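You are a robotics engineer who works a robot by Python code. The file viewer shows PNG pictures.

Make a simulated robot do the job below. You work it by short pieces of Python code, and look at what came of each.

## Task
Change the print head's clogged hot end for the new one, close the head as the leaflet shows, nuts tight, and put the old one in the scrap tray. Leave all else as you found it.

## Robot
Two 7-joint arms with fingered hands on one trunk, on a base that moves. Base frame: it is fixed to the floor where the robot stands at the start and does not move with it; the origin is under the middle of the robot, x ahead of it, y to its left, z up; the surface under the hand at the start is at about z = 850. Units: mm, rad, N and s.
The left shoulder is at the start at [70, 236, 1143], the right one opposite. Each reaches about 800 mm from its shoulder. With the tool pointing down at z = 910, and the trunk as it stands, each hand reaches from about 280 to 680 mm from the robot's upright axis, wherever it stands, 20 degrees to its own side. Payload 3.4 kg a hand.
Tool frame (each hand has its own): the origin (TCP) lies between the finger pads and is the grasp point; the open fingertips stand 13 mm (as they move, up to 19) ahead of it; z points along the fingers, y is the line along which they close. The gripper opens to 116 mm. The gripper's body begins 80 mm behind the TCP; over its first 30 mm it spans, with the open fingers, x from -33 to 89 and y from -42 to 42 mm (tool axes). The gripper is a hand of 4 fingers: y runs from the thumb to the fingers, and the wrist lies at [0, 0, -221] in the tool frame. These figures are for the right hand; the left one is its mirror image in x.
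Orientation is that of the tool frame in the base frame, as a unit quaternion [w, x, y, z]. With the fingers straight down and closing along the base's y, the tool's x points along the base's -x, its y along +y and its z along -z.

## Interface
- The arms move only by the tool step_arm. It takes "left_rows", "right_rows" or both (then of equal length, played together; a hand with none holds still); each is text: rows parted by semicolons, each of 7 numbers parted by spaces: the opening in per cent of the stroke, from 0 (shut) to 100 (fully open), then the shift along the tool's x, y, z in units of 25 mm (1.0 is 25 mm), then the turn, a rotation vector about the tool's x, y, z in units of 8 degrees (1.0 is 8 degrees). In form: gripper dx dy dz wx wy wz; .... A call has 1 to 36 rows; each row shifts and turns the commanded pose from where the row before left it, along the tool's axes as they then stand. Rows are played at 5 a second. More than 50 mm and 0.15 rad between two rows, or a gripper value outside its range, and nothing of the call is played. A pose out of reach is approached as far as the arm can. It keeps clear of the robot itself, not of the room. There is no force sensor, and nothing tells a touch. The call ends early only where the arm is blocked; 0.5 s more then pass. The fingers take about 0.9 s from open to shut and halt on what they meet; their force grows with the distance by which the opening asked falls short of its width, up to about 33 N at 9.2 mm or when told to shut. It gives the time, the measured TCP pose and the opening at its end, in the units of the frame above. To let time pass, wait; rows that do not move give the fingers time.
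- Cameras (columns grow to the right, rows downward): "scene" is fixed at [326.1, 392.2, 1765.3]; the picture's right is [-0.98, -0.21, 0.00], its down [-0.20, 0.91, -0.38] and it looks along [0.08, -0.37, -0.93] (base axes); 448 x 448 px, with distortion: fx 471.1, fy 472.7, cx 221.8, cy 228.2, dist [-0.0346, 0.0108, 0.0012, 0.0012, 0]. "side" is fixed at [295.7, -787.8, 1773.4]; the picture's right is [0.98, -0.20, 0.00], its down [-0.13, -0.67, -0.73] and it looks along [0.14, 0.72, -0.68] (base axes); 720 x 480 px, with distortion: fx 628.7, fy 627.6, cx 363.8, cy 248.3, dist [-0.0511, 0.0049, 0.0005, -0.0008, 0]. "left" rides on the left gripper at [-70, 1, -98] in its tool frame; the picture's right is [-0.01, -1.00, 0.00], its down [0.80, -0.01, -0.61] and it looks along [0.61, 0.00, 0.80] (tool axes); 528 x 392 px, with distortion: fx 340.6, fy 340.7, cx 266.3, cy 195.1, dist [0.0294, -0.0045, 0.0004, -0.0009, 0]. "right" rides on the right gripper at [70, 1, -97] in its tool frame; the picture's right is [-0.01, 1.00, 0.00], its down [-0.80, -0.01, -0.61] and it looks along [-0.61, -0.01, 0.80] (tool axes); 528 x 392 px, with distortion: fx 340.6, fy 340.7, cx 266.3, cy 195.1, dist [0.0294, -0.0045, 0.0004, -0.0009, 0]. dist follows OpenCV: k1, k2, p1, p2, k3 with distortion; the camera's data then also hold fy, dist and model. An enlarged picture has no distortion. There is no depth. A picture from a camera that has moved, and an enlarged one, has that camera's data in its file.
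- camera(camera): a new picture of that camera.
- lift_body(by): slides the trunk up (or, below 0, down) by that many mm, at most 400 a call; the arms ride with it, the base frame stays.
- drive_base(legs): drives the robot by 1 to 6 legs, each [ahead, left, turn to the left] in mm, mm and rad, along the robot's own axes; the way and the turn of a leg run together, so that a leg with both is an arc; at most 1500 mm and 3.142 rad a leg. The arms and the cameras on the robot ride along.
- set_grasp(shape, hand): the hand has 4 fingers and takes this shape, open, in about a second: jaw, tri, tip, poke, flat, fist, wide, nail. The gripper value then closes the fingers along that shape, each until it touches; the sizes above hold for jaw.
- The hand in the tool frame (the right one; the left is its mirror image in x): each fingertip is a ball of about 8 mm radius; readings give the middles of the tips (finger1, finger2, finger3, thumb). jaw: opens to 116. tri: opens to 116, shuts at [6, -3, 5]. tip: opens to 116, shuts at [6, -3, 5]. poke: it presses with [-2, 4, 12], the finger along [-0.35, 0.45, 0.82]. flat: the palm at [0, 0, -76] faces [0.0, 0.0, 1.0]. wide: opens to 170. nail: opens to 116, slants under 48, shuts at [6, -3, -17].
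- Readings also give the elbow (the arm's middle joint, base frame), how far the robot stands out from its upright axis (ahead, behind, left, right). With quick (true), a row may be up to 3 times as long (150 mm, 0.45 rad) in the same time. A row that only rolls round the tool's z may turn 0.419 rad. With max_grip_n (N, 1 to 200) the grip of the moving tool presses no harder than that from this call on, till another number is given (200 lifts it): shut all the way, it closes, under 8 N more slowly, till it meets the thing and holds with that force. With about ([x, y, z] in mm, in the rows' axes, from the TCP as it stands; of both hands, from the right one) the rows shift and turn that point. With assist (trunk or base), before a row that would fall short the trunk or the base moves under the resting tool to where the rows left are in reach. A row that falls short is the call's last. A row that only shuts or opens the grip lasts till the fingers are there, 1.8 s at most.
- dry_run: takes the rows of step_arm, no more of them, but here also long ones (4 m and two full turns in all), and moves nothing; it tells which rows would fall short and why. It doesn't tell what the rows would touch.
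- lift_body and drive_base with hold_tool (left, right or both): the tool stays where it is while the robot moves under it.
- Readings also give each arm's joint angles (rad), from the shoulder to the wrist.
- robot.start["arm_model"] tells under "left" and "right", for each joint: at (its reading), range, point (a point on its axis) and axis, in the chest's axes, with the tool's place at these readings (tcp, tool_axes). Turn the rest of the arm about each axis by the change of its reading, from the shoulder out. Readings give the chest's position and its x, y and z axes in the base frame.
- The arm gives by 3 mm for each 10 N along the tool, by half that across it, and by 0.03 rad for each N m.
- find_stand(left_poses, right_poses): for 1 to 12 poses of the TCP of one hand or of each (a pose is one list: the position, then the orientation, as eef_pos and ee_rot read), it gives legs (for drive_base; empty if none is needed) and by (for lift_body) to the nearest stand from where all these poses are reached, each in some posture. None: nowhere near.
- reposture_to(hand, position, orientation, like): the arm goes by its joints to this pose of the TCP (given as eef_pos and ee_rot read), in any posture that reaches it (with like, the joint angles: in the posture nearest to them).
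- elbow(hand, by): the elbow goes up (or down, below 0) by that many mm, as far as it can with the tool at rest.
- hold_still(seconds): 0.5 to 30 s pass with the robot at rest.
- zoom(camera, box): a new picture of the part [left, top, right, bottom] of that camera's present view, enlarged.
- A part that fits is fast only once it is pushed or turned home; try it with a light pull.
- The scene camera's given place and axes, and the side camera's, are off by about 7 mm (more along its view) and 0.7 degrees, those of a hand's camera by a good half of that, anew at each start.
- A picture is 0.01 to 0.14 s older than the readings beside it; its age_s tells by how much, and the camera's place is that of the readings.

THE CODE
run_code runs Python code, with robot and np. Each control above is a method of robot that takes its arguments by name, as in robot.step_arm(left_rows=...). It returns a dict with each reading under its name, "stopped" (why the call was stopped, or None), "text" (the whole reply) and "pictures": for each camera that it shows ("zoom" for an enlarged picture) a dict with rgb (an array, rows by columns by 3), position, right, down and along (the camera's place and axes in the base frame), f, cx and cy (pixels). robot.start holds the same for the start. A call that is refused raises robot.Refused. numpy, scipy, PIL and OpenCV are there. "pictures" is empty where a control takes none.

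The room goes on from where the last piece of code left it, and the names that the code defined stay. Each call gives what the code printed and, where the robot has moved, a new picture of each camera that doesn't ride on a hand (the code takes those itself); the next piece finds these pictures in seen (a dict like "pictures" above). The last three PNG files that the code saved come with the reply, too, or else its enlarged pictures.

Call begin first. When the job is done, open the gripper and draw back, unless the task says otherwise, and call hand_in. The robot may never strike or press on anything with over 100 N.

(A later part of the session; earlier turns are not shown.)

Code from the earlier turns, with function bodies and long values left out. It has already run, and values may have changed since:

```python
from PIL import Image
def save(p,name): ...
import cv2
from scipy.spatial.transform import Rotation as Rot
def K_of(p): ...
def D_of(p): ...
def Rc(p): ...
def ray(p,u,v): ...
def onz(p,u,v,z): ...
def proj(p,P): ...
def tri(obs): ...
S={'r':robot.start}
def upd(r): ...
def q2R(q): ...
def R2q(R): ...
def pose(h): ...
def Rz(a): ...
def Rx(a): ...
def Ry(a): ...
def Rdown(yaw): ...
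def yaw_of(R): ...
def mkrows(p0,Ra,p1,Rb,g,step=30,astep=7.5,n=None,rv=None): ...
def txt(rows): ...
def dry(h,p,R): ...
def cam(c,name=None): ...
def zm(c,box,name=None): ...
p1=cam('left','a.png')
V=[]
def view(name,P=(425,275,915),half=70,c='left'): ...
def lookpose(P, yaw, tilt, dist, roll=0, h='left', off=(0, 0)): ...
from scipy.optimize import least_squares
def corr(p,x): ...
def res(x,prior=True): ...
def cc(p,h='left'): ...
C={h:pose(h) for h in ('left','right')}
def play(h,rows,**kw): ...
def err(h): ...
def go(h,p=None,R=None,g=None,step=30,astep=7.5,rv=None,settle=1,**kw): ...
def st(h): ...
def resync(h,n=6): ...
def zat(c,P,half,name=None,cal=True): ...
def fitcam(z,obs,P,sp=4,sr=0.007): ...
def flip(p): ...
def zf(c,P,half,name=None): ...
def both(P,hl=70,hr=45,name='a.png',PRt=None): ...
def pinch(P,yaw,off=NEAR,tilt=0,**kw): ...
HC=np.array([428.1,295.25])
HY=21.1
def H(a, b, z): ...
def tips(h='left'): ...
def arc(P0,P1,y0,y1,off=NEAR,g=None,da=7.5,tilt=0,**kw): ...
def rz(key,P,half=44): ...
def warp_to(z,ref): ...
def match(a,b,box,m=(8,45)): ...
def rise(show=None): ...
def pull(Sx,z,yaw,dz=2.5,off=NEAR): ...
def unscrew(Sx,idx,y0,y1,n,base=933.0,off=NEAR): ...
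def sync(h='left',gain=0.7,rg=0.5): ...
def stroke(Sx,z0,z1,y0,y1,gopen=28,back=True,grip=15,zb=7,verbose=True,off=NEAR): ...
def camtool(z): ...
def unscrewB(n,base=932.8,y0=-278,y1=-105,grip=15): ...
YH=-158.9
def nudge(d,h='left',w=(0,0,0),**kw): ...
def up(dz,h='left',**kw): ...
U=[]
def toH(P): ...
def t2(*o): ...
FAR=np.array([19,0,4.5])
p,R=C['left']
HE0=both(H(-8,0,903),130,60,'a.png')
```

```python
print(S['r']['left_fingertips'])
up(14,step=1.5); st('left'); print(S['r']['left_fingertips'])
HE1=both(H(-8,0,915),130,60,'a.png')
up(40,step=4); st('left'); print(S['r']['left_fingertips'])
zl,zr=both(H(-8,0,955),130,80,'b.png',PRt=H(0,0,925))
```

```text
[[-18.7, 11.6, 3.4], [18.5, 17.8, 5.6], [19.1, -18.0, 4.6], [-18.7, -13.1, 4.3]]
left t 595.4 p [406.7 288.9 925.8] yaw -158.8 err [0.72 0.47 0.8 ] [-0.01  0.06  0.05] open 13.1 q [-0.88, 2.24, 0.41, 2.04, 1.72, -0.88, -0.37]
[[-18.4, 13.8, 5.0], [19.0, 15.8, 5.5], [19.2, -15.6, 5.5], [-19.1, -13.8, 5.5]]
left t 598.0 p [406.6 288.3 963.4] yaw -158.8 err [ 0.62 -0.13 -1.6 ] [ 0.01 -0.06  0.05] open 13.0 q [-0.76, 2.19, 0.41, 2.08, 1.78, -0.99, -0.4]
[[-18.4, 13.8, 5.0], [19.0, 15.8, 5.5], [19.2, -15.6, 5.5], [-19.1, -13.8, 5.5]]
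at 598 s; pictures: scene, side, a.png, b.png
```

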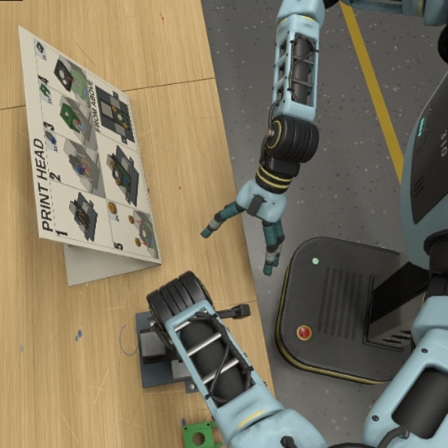

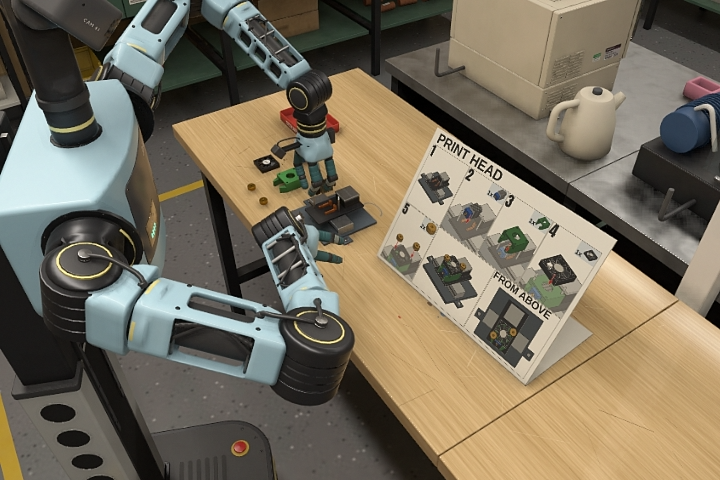

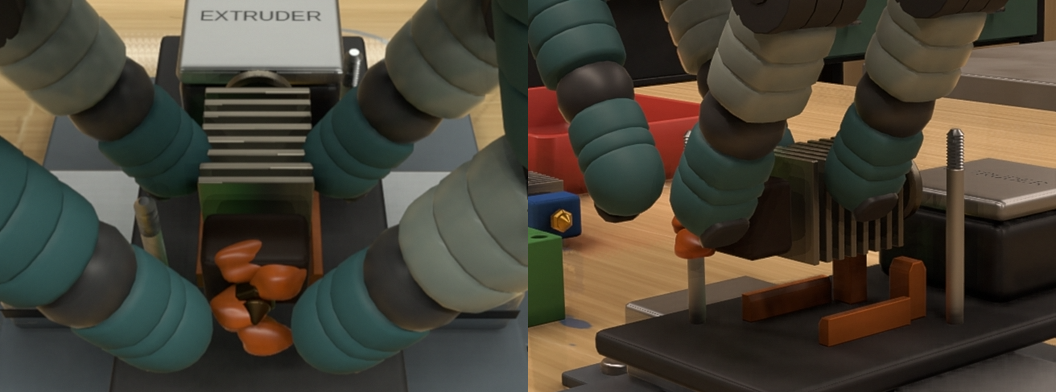

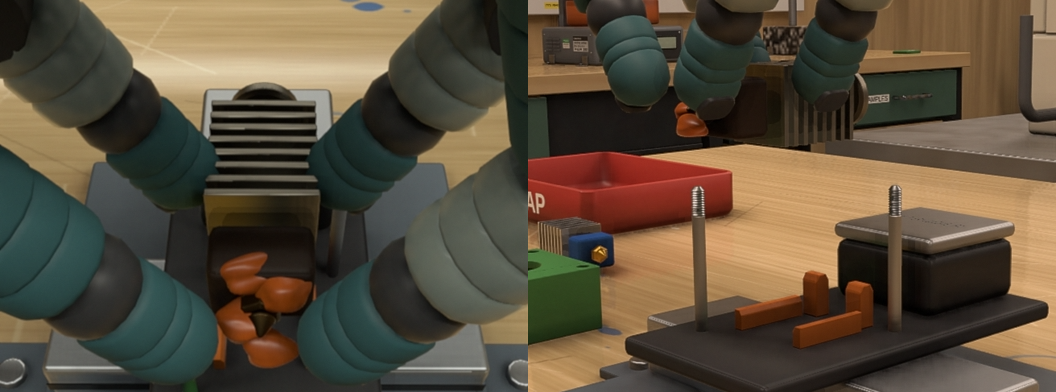

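```python
pinch([385,560,965],YH,off=FAR); sync(); st('left')
pl=cc(cam('left','a.png')); zs=zm('side',[265,85,355,175],'b.png')
R=Rdown(YH)
dry('left',np.array([425,690,885])-R@FAR,R)
```

```text
left t 600.6 p [367.8 553.7 970.5] yaw -158.9 err [0.16 0.16 0.3 ] [ 0.06  0.01 -0.  ] open 13.1 q [0.11, 1.85, -0.52, 1.64, 1.84, -1.16, -1.27]
every row is in reach
left fingertips at the last pose, as now bent (base frame): [[396.0, 663.0, 885.0], [432.0, 674.0, 885.0], [421.0, 704.0, 885.0], [386.0, 689.0, 885.0]]
at 601 s; pictures: scene, side, a.png, b.png
```

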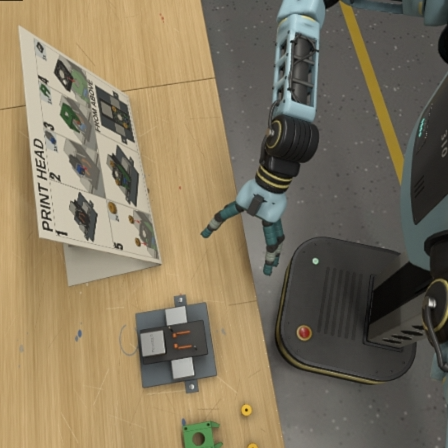

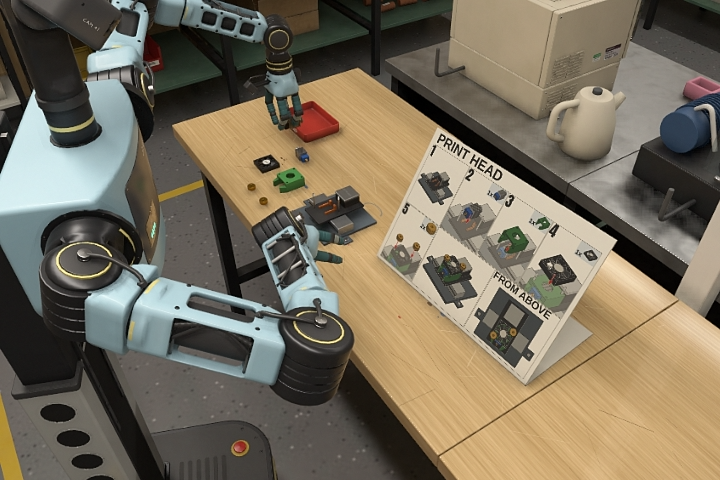

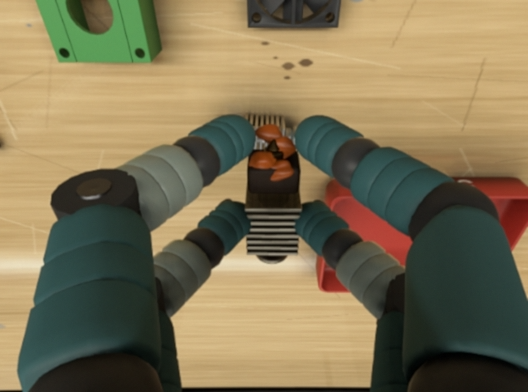

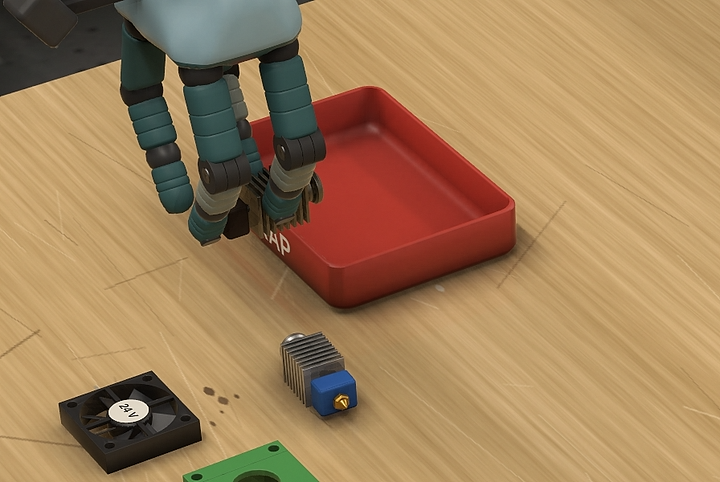

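```python
p1c=cc(p1)
print(tri([(p1c,318,199),(pl,329,179)]),tri([(p1c,300,268),(pl,318,289)]))
for uv in [(329,179),(318,289),(527,180)]: print(onz(pl,*uv,877),toH(onz(pl,*uv,877)))
print(onz(p1c,405,283,877),toH(onz(p1c,405,283,877)))
PT_=np.array([452,700,0.])
dry('left',PT_+[0,0,930]-R@FAR,R)
dry('left',PT_+[0,0,870]-R@FAR,R)
```

```text
(array([422.41, 620.26, 858.94]), [np.float64(1.2352401033610116), np.float64(1.2352401033611848)]) (array([518.86, 656.46, 879.89]), [np.float64(0.07512072651460978), np.float64(0.07512072651448805)])
[410.66 611.85 877.  ] [ 97.7  301.65 877.  ]
[522.25 658.57 877.  ] [218.63 305.07 877.  ]
[363.13 737.   877.  ] [ 98.42 435.52 877.  ]
[472.7  800.52 877.  ] [223.51 455.34 877.  ]
left hand would fall short: row 8 (row 8: the arm is stretched; short by 9.0 mm and 0.0 rad; no clear posture reaches the last pose from here; it does with the base 100.0 mm ahead and 0.0 to the left; it does with the tool turned by [0.244, -0.105, 0.0] rad about the base axes; with assist the robot looks for a place from which the rows are in reach)
left fingertips at the last pose, as now bent (base frame): [[423.0, 673.0, 930.0], [459.0, 684.0, 930.0], [447.0, 714.0, 930.0], [413.0, 699.0, 930.0]]
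left hand would fall short: row 8 (row 8: the arm is stretched; short by 22.0 mm and 0.0 rad; no clear posture reaches the last pose from here; it does with the base 71.0 mm ahead and 71.0 to the left; it does with the tool turned by [0.471, -0.209, 0.0] rad about the base axes; with assist the robot looks for a place from which the rows are in reach)
left fingertips at the last pose, as now bent (base frame): [[423.0, 673.0, 870.0], [459.0, 685.0, 870.0], [448.0, 715.0, 870.0], [413.0, 699.0, 870.0]]
at 601 s; pictures: scene, side
```

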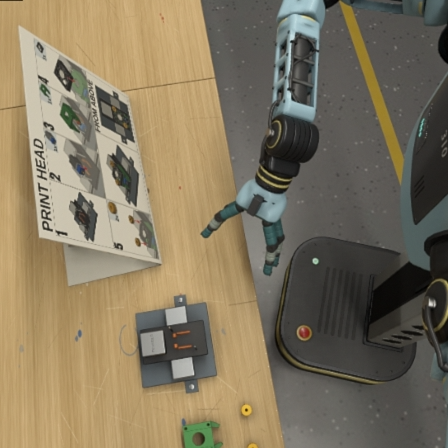

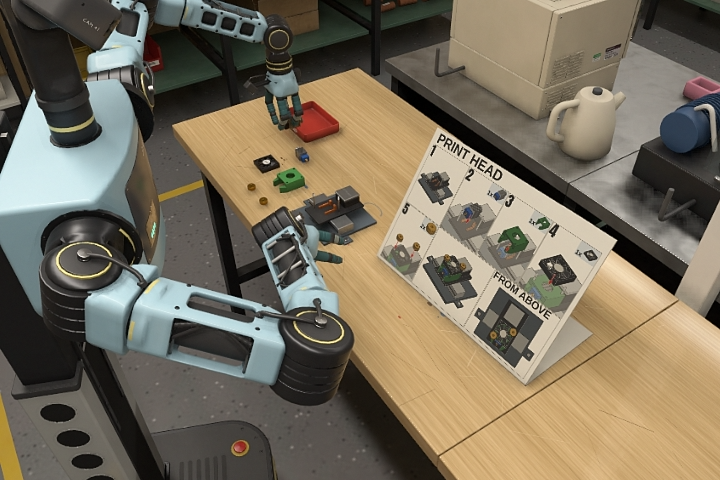

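```python
PT_=H(165,360,0); Rt=Rdown(YH)@Ry(10); print(Rt[:,2])
dry('left',PT_+[0,0,871]-Rt@FAR,Rt)
pinch(PT_+[0,0,930],YH,off=FAR,tilt=10); sync(); pinch(PT_+[0,0,900],YH,off=FAR,tilt=10); sync(gain=0.5); st('left')
pl=cc(cam('left','a.png')); zs=zm('side',[265,85,355,175],'b.png')
```

```text
[ 0.16  0.06 -0.98]
every row is in reach
left fingertips at the last pose, as now bent (base frame): [[424.0, 663.0, 864.0], [460.0, 675.0, 871.0], [449.0, 705.0, 871.0], [414.0, 689.0, 864.0]]
left t 604.3 p [436.  682.1 902. ] yaw -158.8 err [ 0.87 -0.7   0.43] [-0.01  0.04  0.04] open 13.0 q [0.56, 1.15, -0.34, 0.8, 1.17, -1.33, -1.77]
at 604 s; pictures: scene, side, a.png, b.png
```

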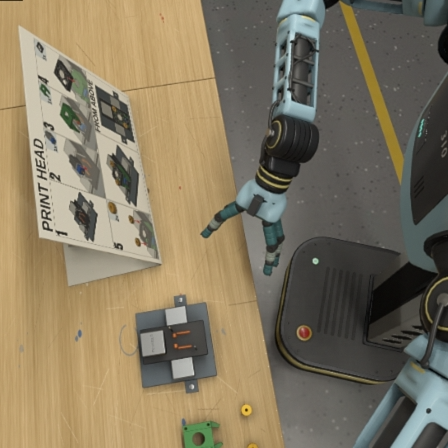

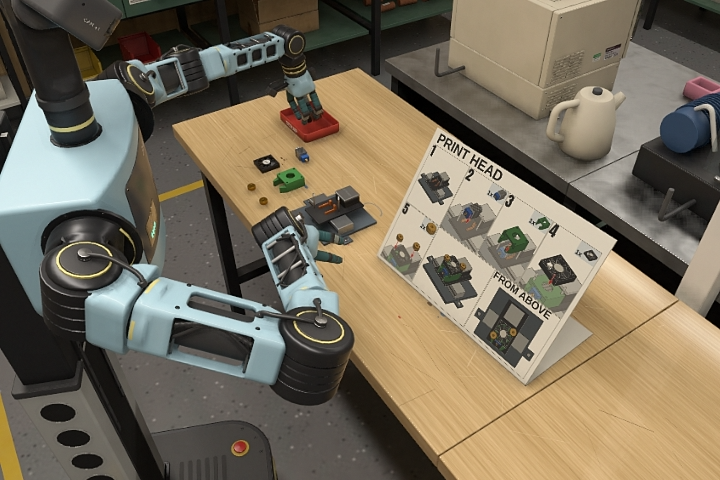

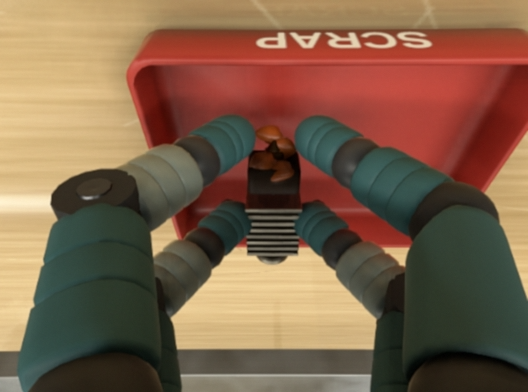

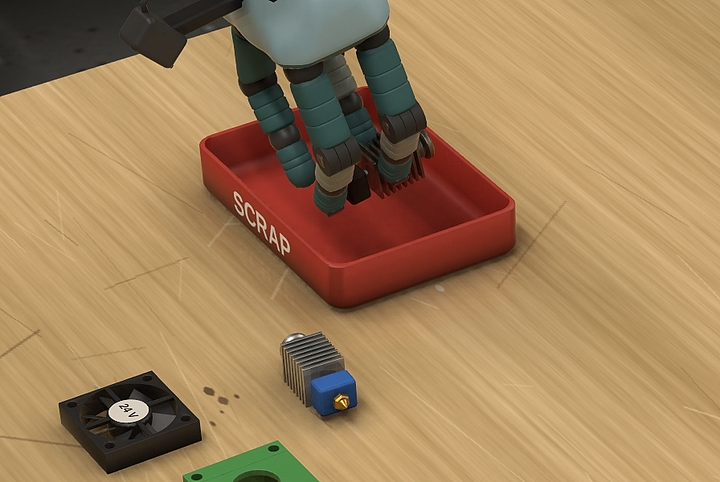

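```python
print(toH(onz(pl,130,62,877)),toH(onz(pl,183,245,877)))
PT_=H(168,364,0)
pinch(PT_+[0,0,880],YH,off=FAR,tilt=10,step=6); st('left')
for z in (874,872,870.5):
    pinch(PT_+[0,0,z],YH,off=FAR,tilt=10,step=3); st('left')
zs=zm('side',[275,95,345,165],'a.png')
play('left',[[g,0,0,0,0,0,0] for g in (16,20,24,27,27)])
pinch(PT_+[0,0,925],YH,off=FAR,tilt=10,step=8)
zs=zm('side',[265,85,355,175],'b.png'); cam('left','c.png')
```

```text
[111.61 309.27 877.  ] [220.02 307.47 877.  ]
left t 605.6 p [435.1 687.6 881.7] yaw -158.8 err [-0.51 -0.71  0.57] [-0.01  0.07  0.08] open 13.1 q [0.61, 1.09, -0.36, 0.69, 1.13, -1.29, -1.83]
left t 606.6 p [436.1 687.3 876.3] yaw -158.8 err [ 0.49 -1.01  1.17] [ 0.01 -0.04  0.07] open 13.1 q [0.62, 1.08, -0.36, 0.67, 1.13, -1.28, -1.84]
left t 607.0 p [435.9 687.4 876.1] yaw -158.8 err [ 0.29 -0.91  2.97] [ 0.01 -0.04  0.07] open 13.1 q [0.62, 1.08, -0.36, 0.66, 1.13, -1.28, -1.85]
left t 607.6 p [437.1 688.2 875. ] yaw -158.8 err [ 1.49 -0.11  3.37] [ 0.12 -0.02  0.08] open 13.1 q [0.64, 1.07, -0.36, 0.65, 1.12, -1.27, -1.86]
at 612 s; pictures: scene, side, a.png, b.png, c.png
```

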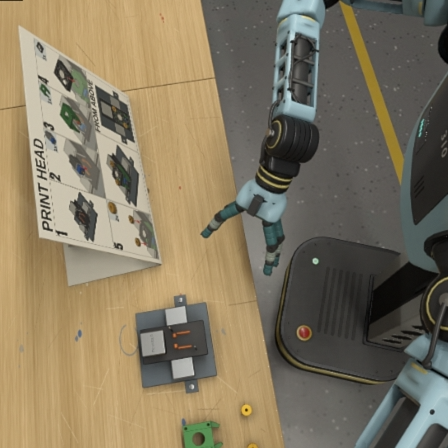

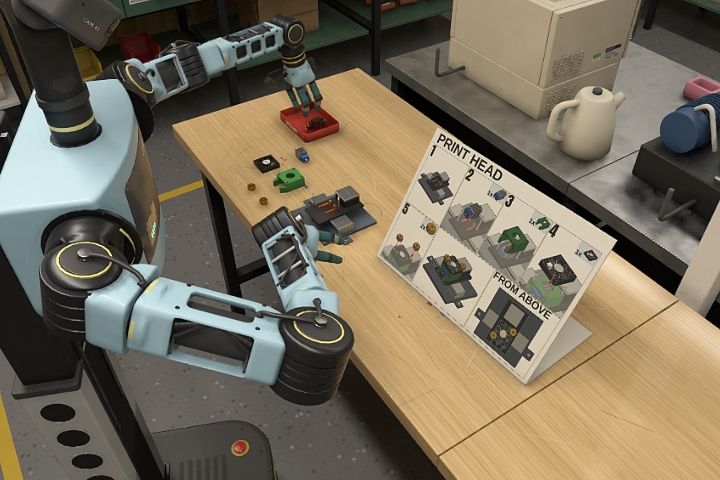

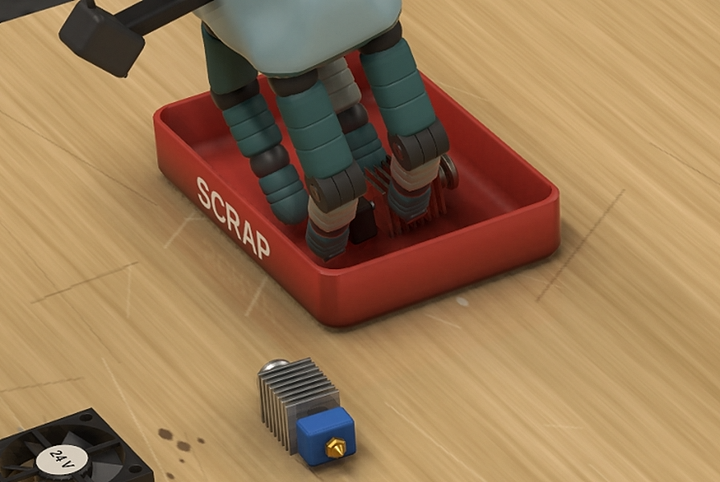

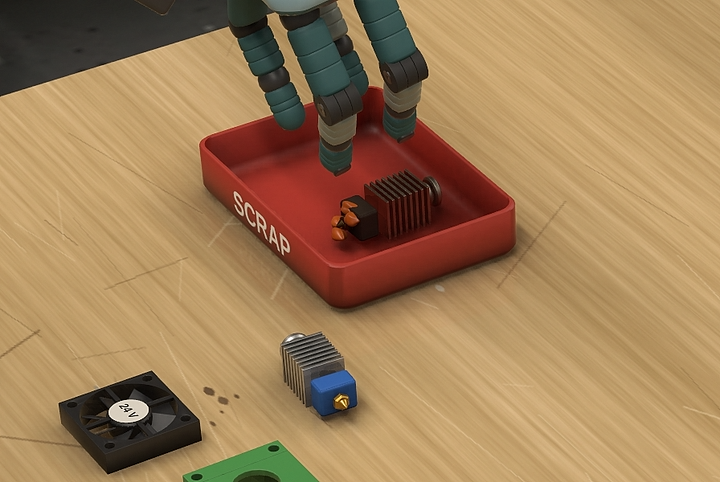

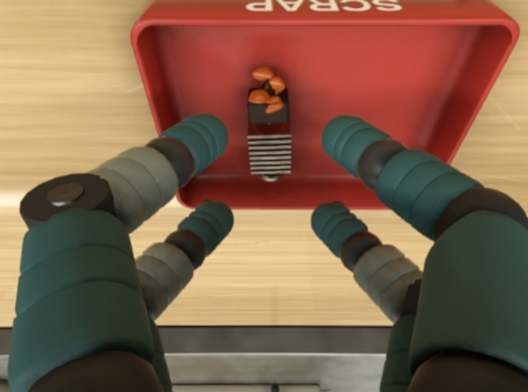

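```python
_al=np.array([0.6118,0.0034,0.791]); _al/=np.linalg.norm(_al); _ri=np.array([-0.0006,-1,0.0048]); _ri-=_al*(_ri@_al); _ri/=np.linalg.norm(_ri); _dn=np.cross(_al,_ri)
CTP=np.array([-74.2,2.2,-99.4])
def camtool(z,flipped=True):
    q=dict(z); s=-1 if flipped else 1
    q['position']=CTP; q['right']=s*_ri; q['down']=s*_dn; q['along']=_al; return q
def camworld(z,P=None,flipped=True):
    p,R=z['cmd'] if P is None else P; q=camtool(z,flipped)
    q['position']=p+R@CTP
    for k in('right','down','along'): q[k]=R@q[k]
    return q
def big(z,name,k=2): Image.fromarray(cv2.resize(z['rgb'],None,fx=k,fy=k,interpolation=cv2.INTER_CUBIC)).save(name)
NH=np.array([403,570,0.])
pinch(NH+[0,0,940],-120,off=FAR,g=30); pinch(NH+[0,0,925],-73,off=FAR); sync(); pinch(NH+[0,0,905],-73,off=FAR); sync(gain=0.5); st('left')
z1=zf('left',NH+[0,-8,865],90); big(z1,'a.png')
zr=zf('right',NH+[0,-8,865],44,'b.png')
```

```text
left t 618.3 p [411.1 552.7 910.8] yaw -73.0 err [1.27 0.43 0.65] [-0.  0. -0.] open 34.0 q [0.15, 1.29, -0.22, 1.42, 1.3, -1.47, 0.21]
at 618 s; pictures: scene, side, a.png, b.png
```

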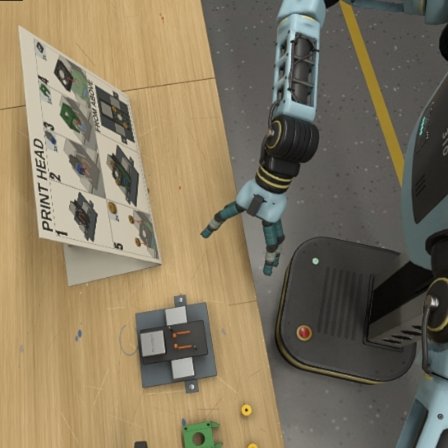

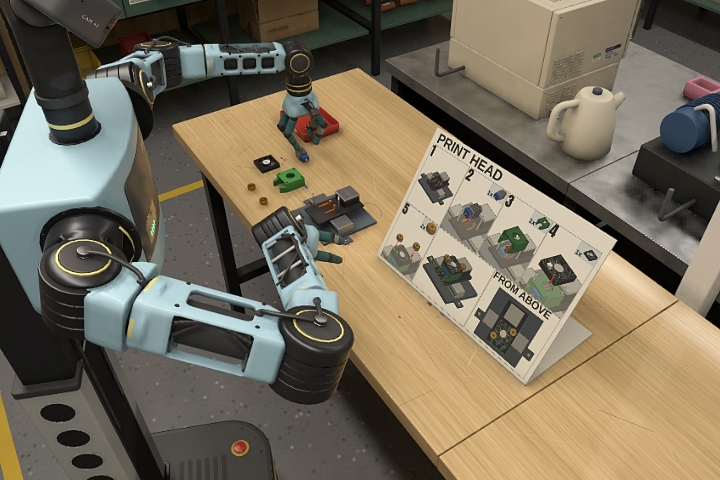

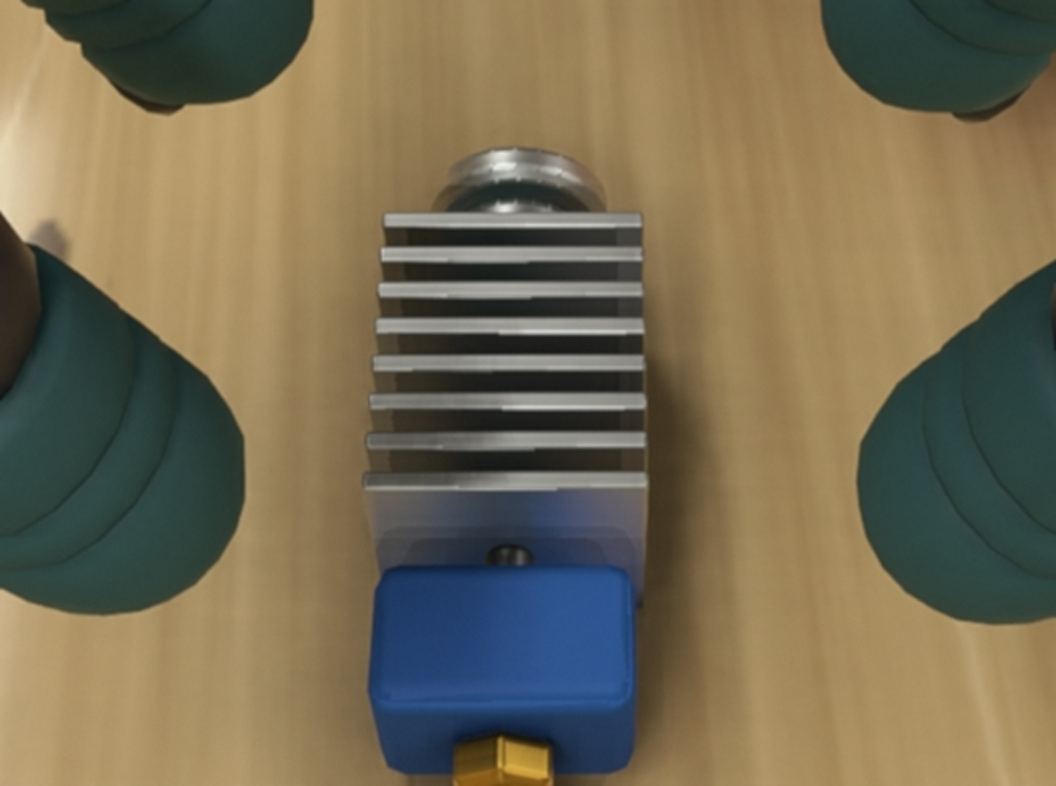

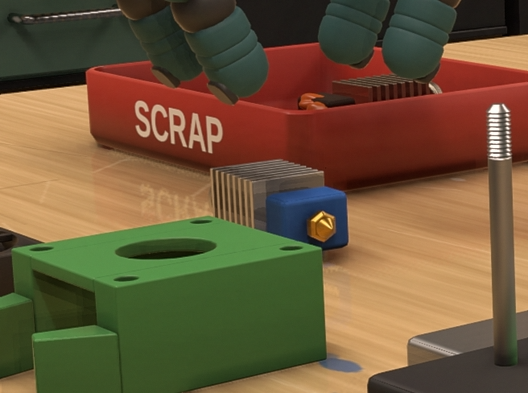

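```python
def pts(z,uv,zz,k=2):
    w=camworld(z); return np.array([onz(w,(u-(k-1)/2)/k,(v-(k-1)/2)/k,zz) for u,v in uv])
Q=pts(z1,[(363,489),(647,488),(385,214),(642,213)],872); print(Q)
cen=Q.mean(0); ax=(Q[2]+Q[3]-Q[0]-Q[1])/2; la=(Q[1]+Q[3]-Q[0]-Q[2])/2
print(cen,np.linalg.norm(ax),np.linalg.norm(la),np.degrees(np.arctan2(ax[1],ax[0])),np.degrees(np.arctan2(la[1],la[0]))+90)
yN=(np.degrees(np.arctan2(ax[1],ax[0]))+np.degrees(np.arctan2(la[1],la[0]))+90)/2-180
NG=cen-ax/np.linalg.norm(ax)*3.5; NG[2]=0
pinch(NG+[0,0,880],yN,off=FAR,step=6); sync(gain=0.5); pinch(NG+[0,0,866.3],yN,off=FAR,step=5); st('left')
z2=zf('left',NG+[0,-8,868],90); big(z2,'a.png')
```

```text
[[395.4  546.62 872.  ]
 [416.19 553.13 872.  ]
 [387.77 571.44 872.  ]
 [408.51 577.98 872.  ]]
[401.97 562.29 872.  ] 25.98801967216185 21.765781941957876 107.12877686697948 107.45341617990928
left t 621.0 p [407.8 540.9 870. ] yaw -72.5 err [-0.85  0.1  -0.8 ] [-0.16 -0.02  0.21] open 34.0 q [0.13, 1.22, -0.26, 1.41, 1.25, -1.41, 0.24]
at 621 s; pictures: scene, side, a.png
```

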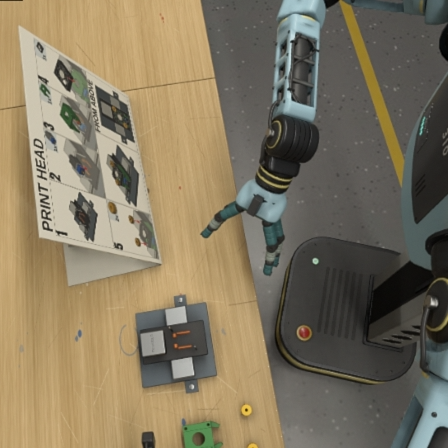

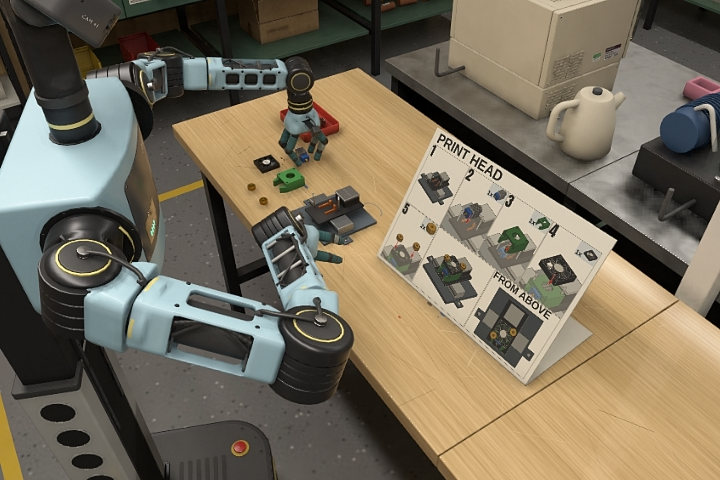

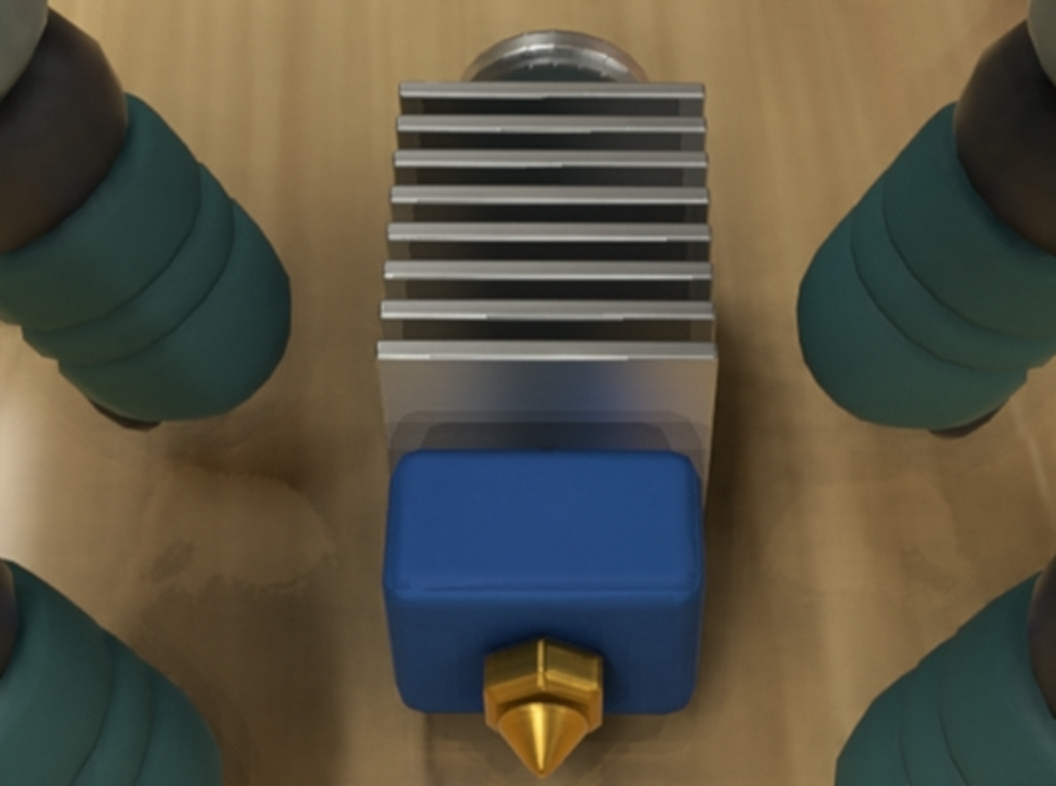

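```python
play('left',[[11,0,0,0,0,0,0]]*4,max_grip_n=20); upd(robot.hold_still(seconds=3)); st('left'); print(S['r']['left_fingertips'])
up(10,step=2); up(90,step=15); st('left'); print(S['r']['left_fingertips'])
z3=zf('left',pose('left')[0]+pose('left')[1]@[12,0,4],90); big(z3,'a.png')
pinch(H(-4,0,966),YH,off=FAR); sync(); pinch(H(-4,0,952),YH,off=FAR,step=8); sync(gain=0.5); st('left')
z4=zf('left',pose('left')[0]+pose('left')[1]@[12,0,4],90); big(z4,'b.png')
zr=zf('right',H(-5,0,925),75); big(zr,'c.png')
```

```text
left t 626.4 p [408.3 540.9 871.2] yaw -72.5 err [-0.35  0.1   0.4 ] [-0.16 -0.02  0.21] open 12.8 q [0.13, 1.22, -0.26, 1.41, 1.25, -1.41, 0.24]
[[-19.1, 13.8, 3.7], [19.2, 16.3, 5.8], [19.3, -15.5, 4.6], [-19.3, -13.0, 4.5]]
left t 629.9 p [408.8 542.5 970.7] yaw -72.5 err [ 0.15  1.7  -0.1 ] [-0.16 -0.02  0.21] open 12.8 q [0.12, 1.4, -0.12, 1.53, 1.41, -1.56, 0.29]
[[-19.1, 13.8, 3.7], [19.2, 16.3, 5.8], [19.3, -15.5, 4.6], [-19.3, -13.0, 4.5]]
left t 633.9 p [405.1 286.  954.2] yaw -158.8 err [-0.77 -0.49 -1.15] [-0.   -0.    0.05] open 12.8 q [0.5, 1.04, -0.56, 2.07, 1.16, -1.79, -0.47]
at 634 s; pictures: scene, side, a.png, b.png, c.png
```

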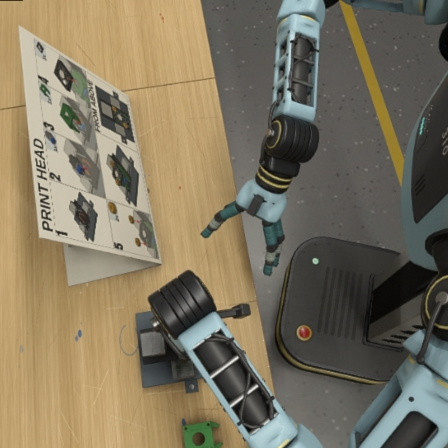

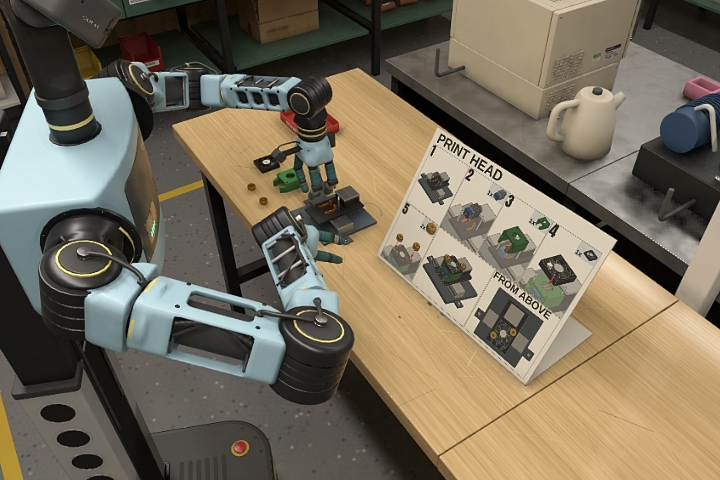

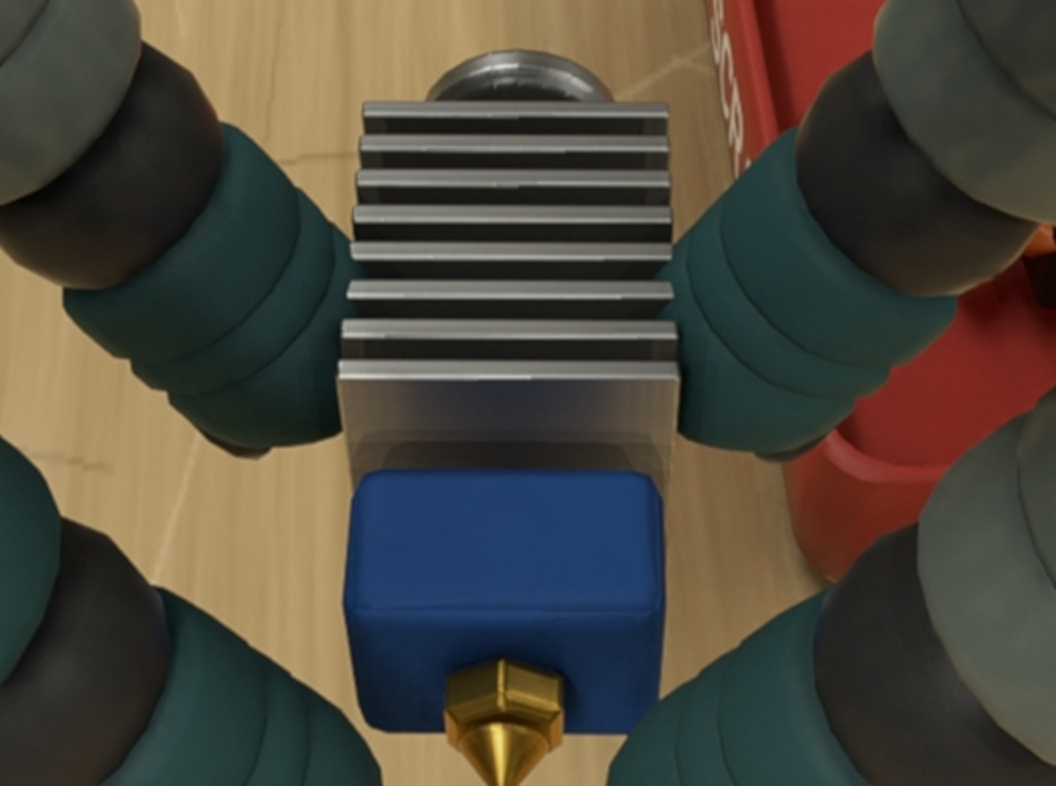

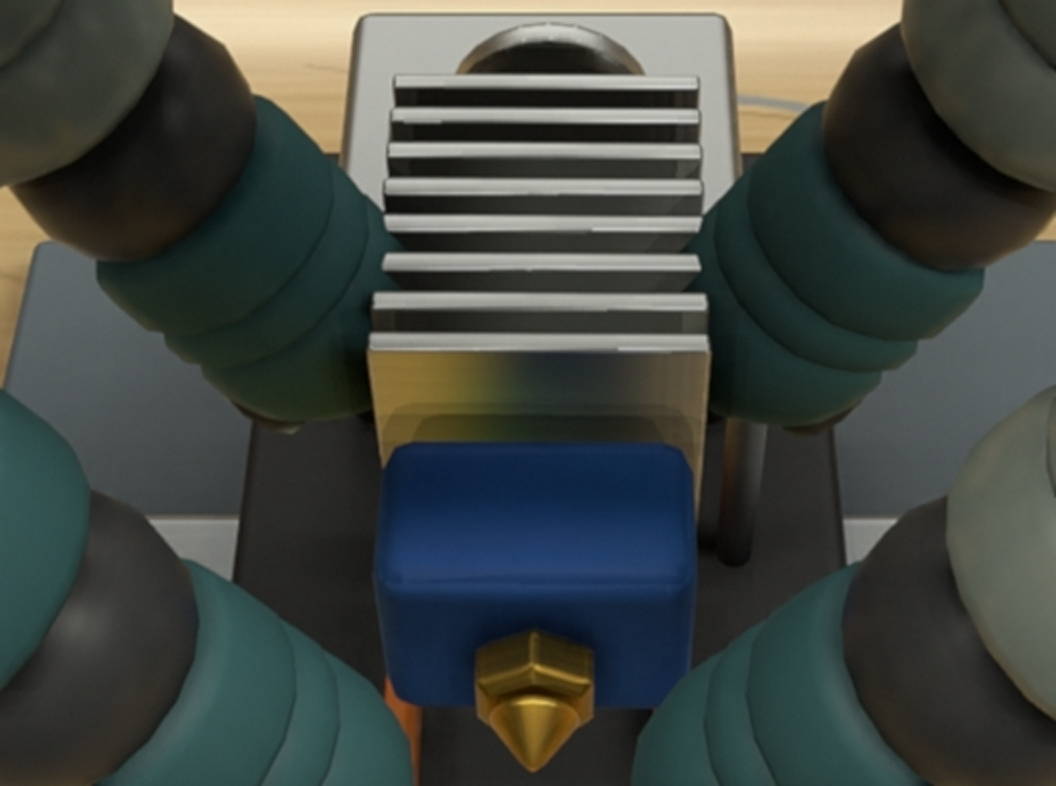

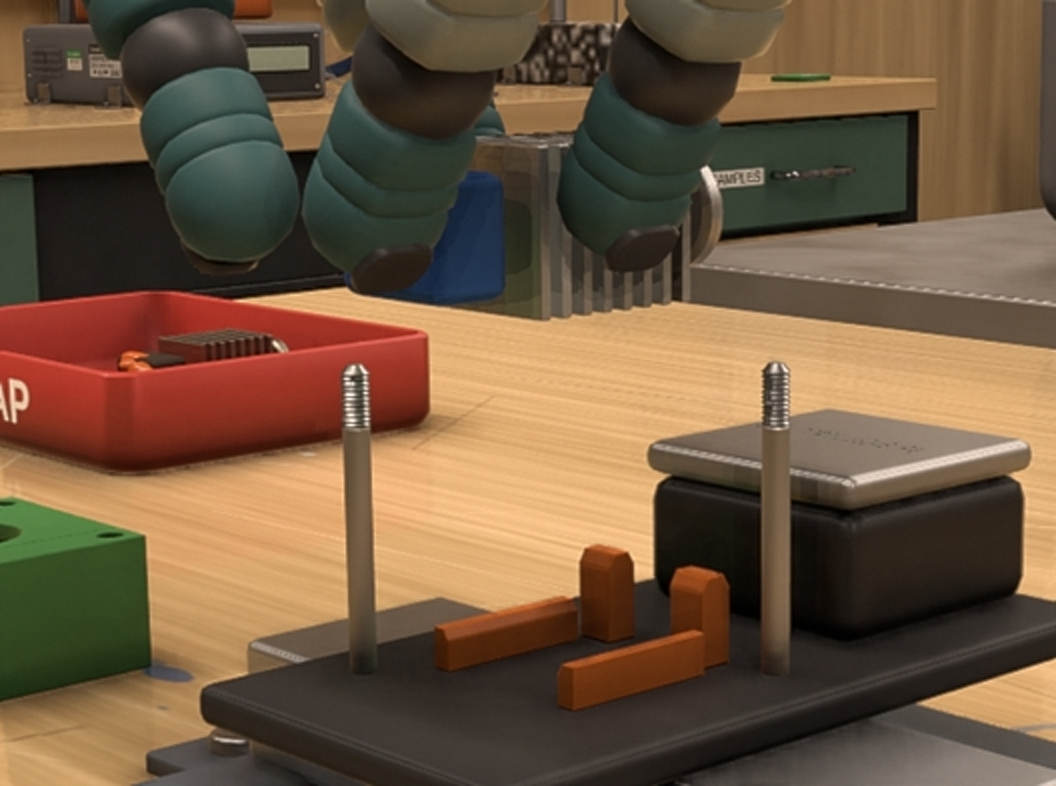

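```python
def pnp(z,uv,X,x0,k=2,flipped=True,prior=None):
    # pose (tool frame) of a body with points X; x0=[x,y,z,rx,ry,rz(deg)]
    ct=camtool(z,flipped); uv=(np.array(uv,float)-(k-1)/2)/k; X=np.array(X,float)
    def f(x):
        P=X@Rot.from_rotvec(np.radians(x[3:])).as_matrix().T+x[:3]
        o=(proj(ct,P)-uv).ravel()/0.7
        return o if prior is None else np.concatenate([o,(x-x0)/np.array(prior)])
    s=least_squares(f,np.array(x0,float)); print('pnp',s.x,'res',np.round(s.fun[:uv.size]*0.7,1)); return s.x
# body axes as the tool's: x toward collar, y to picture right, z down; origin heat sink centre
XH=[[-13,-11,-11],[-13,11,-11],[13,-11,-11],[13,11,-11],[-37,0,0]]
xh2=pnp(z2,[(378,358),(717,360),(400,83),(704,84),(542,778)],XH,[22,0,10,0,0,0])
xh4=pnp(z4,[(369,350),(709,352),(393,75),(698,77),(533,772)],XH,[22,0,10,0,0,0])
pinch(H(-4,0,935),YH,off=FAR,step=5); sync(gain=0.5); pinch(H(-4,0,921),YH,off=FAR,step=4); st('left')
z5=zf('left',H(-8,0,915),130); big(z5,'a.png')
zr=zf('right',H(-3,0,905),50); big(zr,'b.png')
```

```text
pnp [22.52  0.72  8.96 -0.11  0.55  0.28] res [-1.3  0.5  0.7  0.6 -0.3 -0.2  0.5  0.2  0.4 -1. ]
pnp [22.26  0.22  8.58 -0.15  0.29  0.39] res [-1.3  0.5  0.9  0.7 -0.3 -0.   0.5 -0.   0.2 -1.1]
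left t 636.3 p [407.5 285.2 926.2] yaw -158.8 err [ 0.86 -1.77  0.7 ] [-0.   0.   0.1] open 12.8 q [0.46, 1.03, -0.6, 2.04, 1.1, -1.72, -0.49]
at 636 s; pictures: scene, side, a.png, b.png
```

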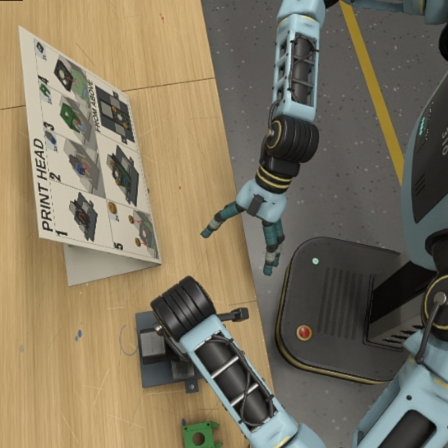

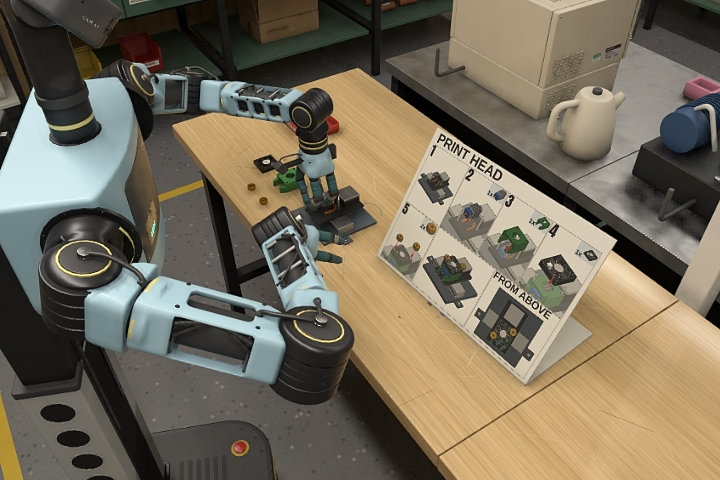

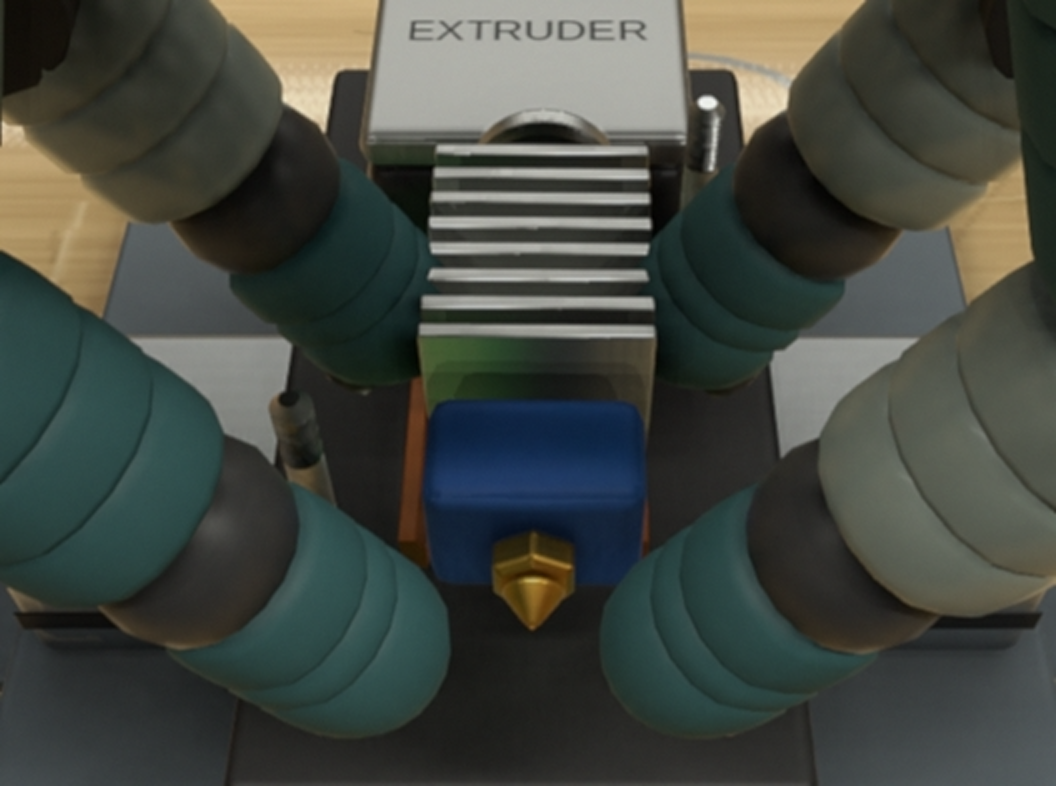

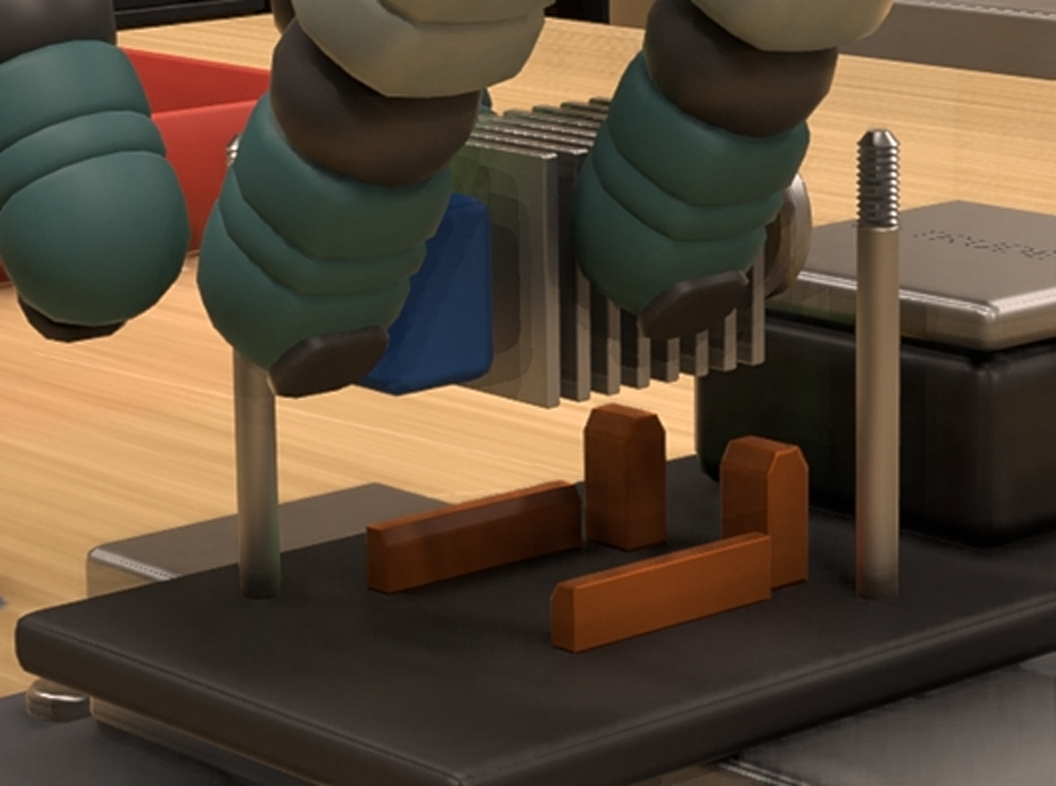

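```python
XS=[[-20,-20,0],[20,20,0]]
xs=pnp(z5,[(289,399),(708,103)],XS,[23,0,-2.5,0,0,0],prior=[5,5,1.5,.2,.2,.4])
xh=pnp(z5,[(419,336),(655,338),(436,146),(647,147),(532,630)],XH,[22,0,10,0,0,0])
print('old seat, as gripped:')
xs0=pnp(HE0[0],[(133,159),(370,9)],XS,[23,0,-21.5,0,0,0],k=1,prior=[5,5,1.5,.2,.2,.4])
xh0=pnp(HE0[0],[(208,209),(325,210),(216,113),(321,114)],XH[:4],[23,0,9,0,0,0],k=1,prior=[5,5,5,.5,.5,1])
print('old rel',xh0[:3]-xs0[:3],'new rel',xh[:3]-xs[:3])
```

```text
pnp [22.12 -1.76 -2.32 -0.03  0.03 -0.26] res [-0.1 -0.1  0.1  0.2]
pnp [22.16  0.38  8.55 -0.16  0.16  0.49] res [-1.1  0.5  0.6  0.5 -0.4 -0.2  0.6  0.1  0.3 -1. ]
old seat, as gripped:
pnp [ 21.66  -0.13 -21.48   0.01  -0.01   0.05] res [ 0.  0. -0. -0.]
pnp [22.66  0.35 10.75  0.07  0.43  0.27] res [-0.4 -0.2  0.4 -0.3 -0.   0.3  0.   0.2]
old rel [ 0.99  0.49 32.23] new rel [ 0.04  2.15 10.87]
at 636 s; pictures: none, as the robot has not moved
```

```python
def about(off,w,d=(0,0,0),h='left',**kw):
    p,R=C[h]; R2=R@Rot.from_rotvec(np.radians(w)).as_matrix(); off=np.array(off,float)
    return go(h,p+R@off+R@np.array(d,float)-R2@off,R2,**kw)
about([22,0,8],[0,0,-0.5],[0.2,-1.9,2.5]); st('left')
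z5=zf('left',H(-8,0,915),130); big(z5,'a.png')
zr5=zf('right',H(-3,0,905),50); big(zr5,'b.png')
big(HE0[1],'c.png')
```

```text
left t 636.8 p [405.3 288.1 923.7] yaw -158.3 err [-0.91 -0.54  0.7 ] [0.11 0.02 0.08] open 12.8 q [0.45, 1.03, -0.6, 2.04, 1.1, -1.71, -0.49]
at 637 s; pictures: scene, side, a.png, b.png, c.png
```

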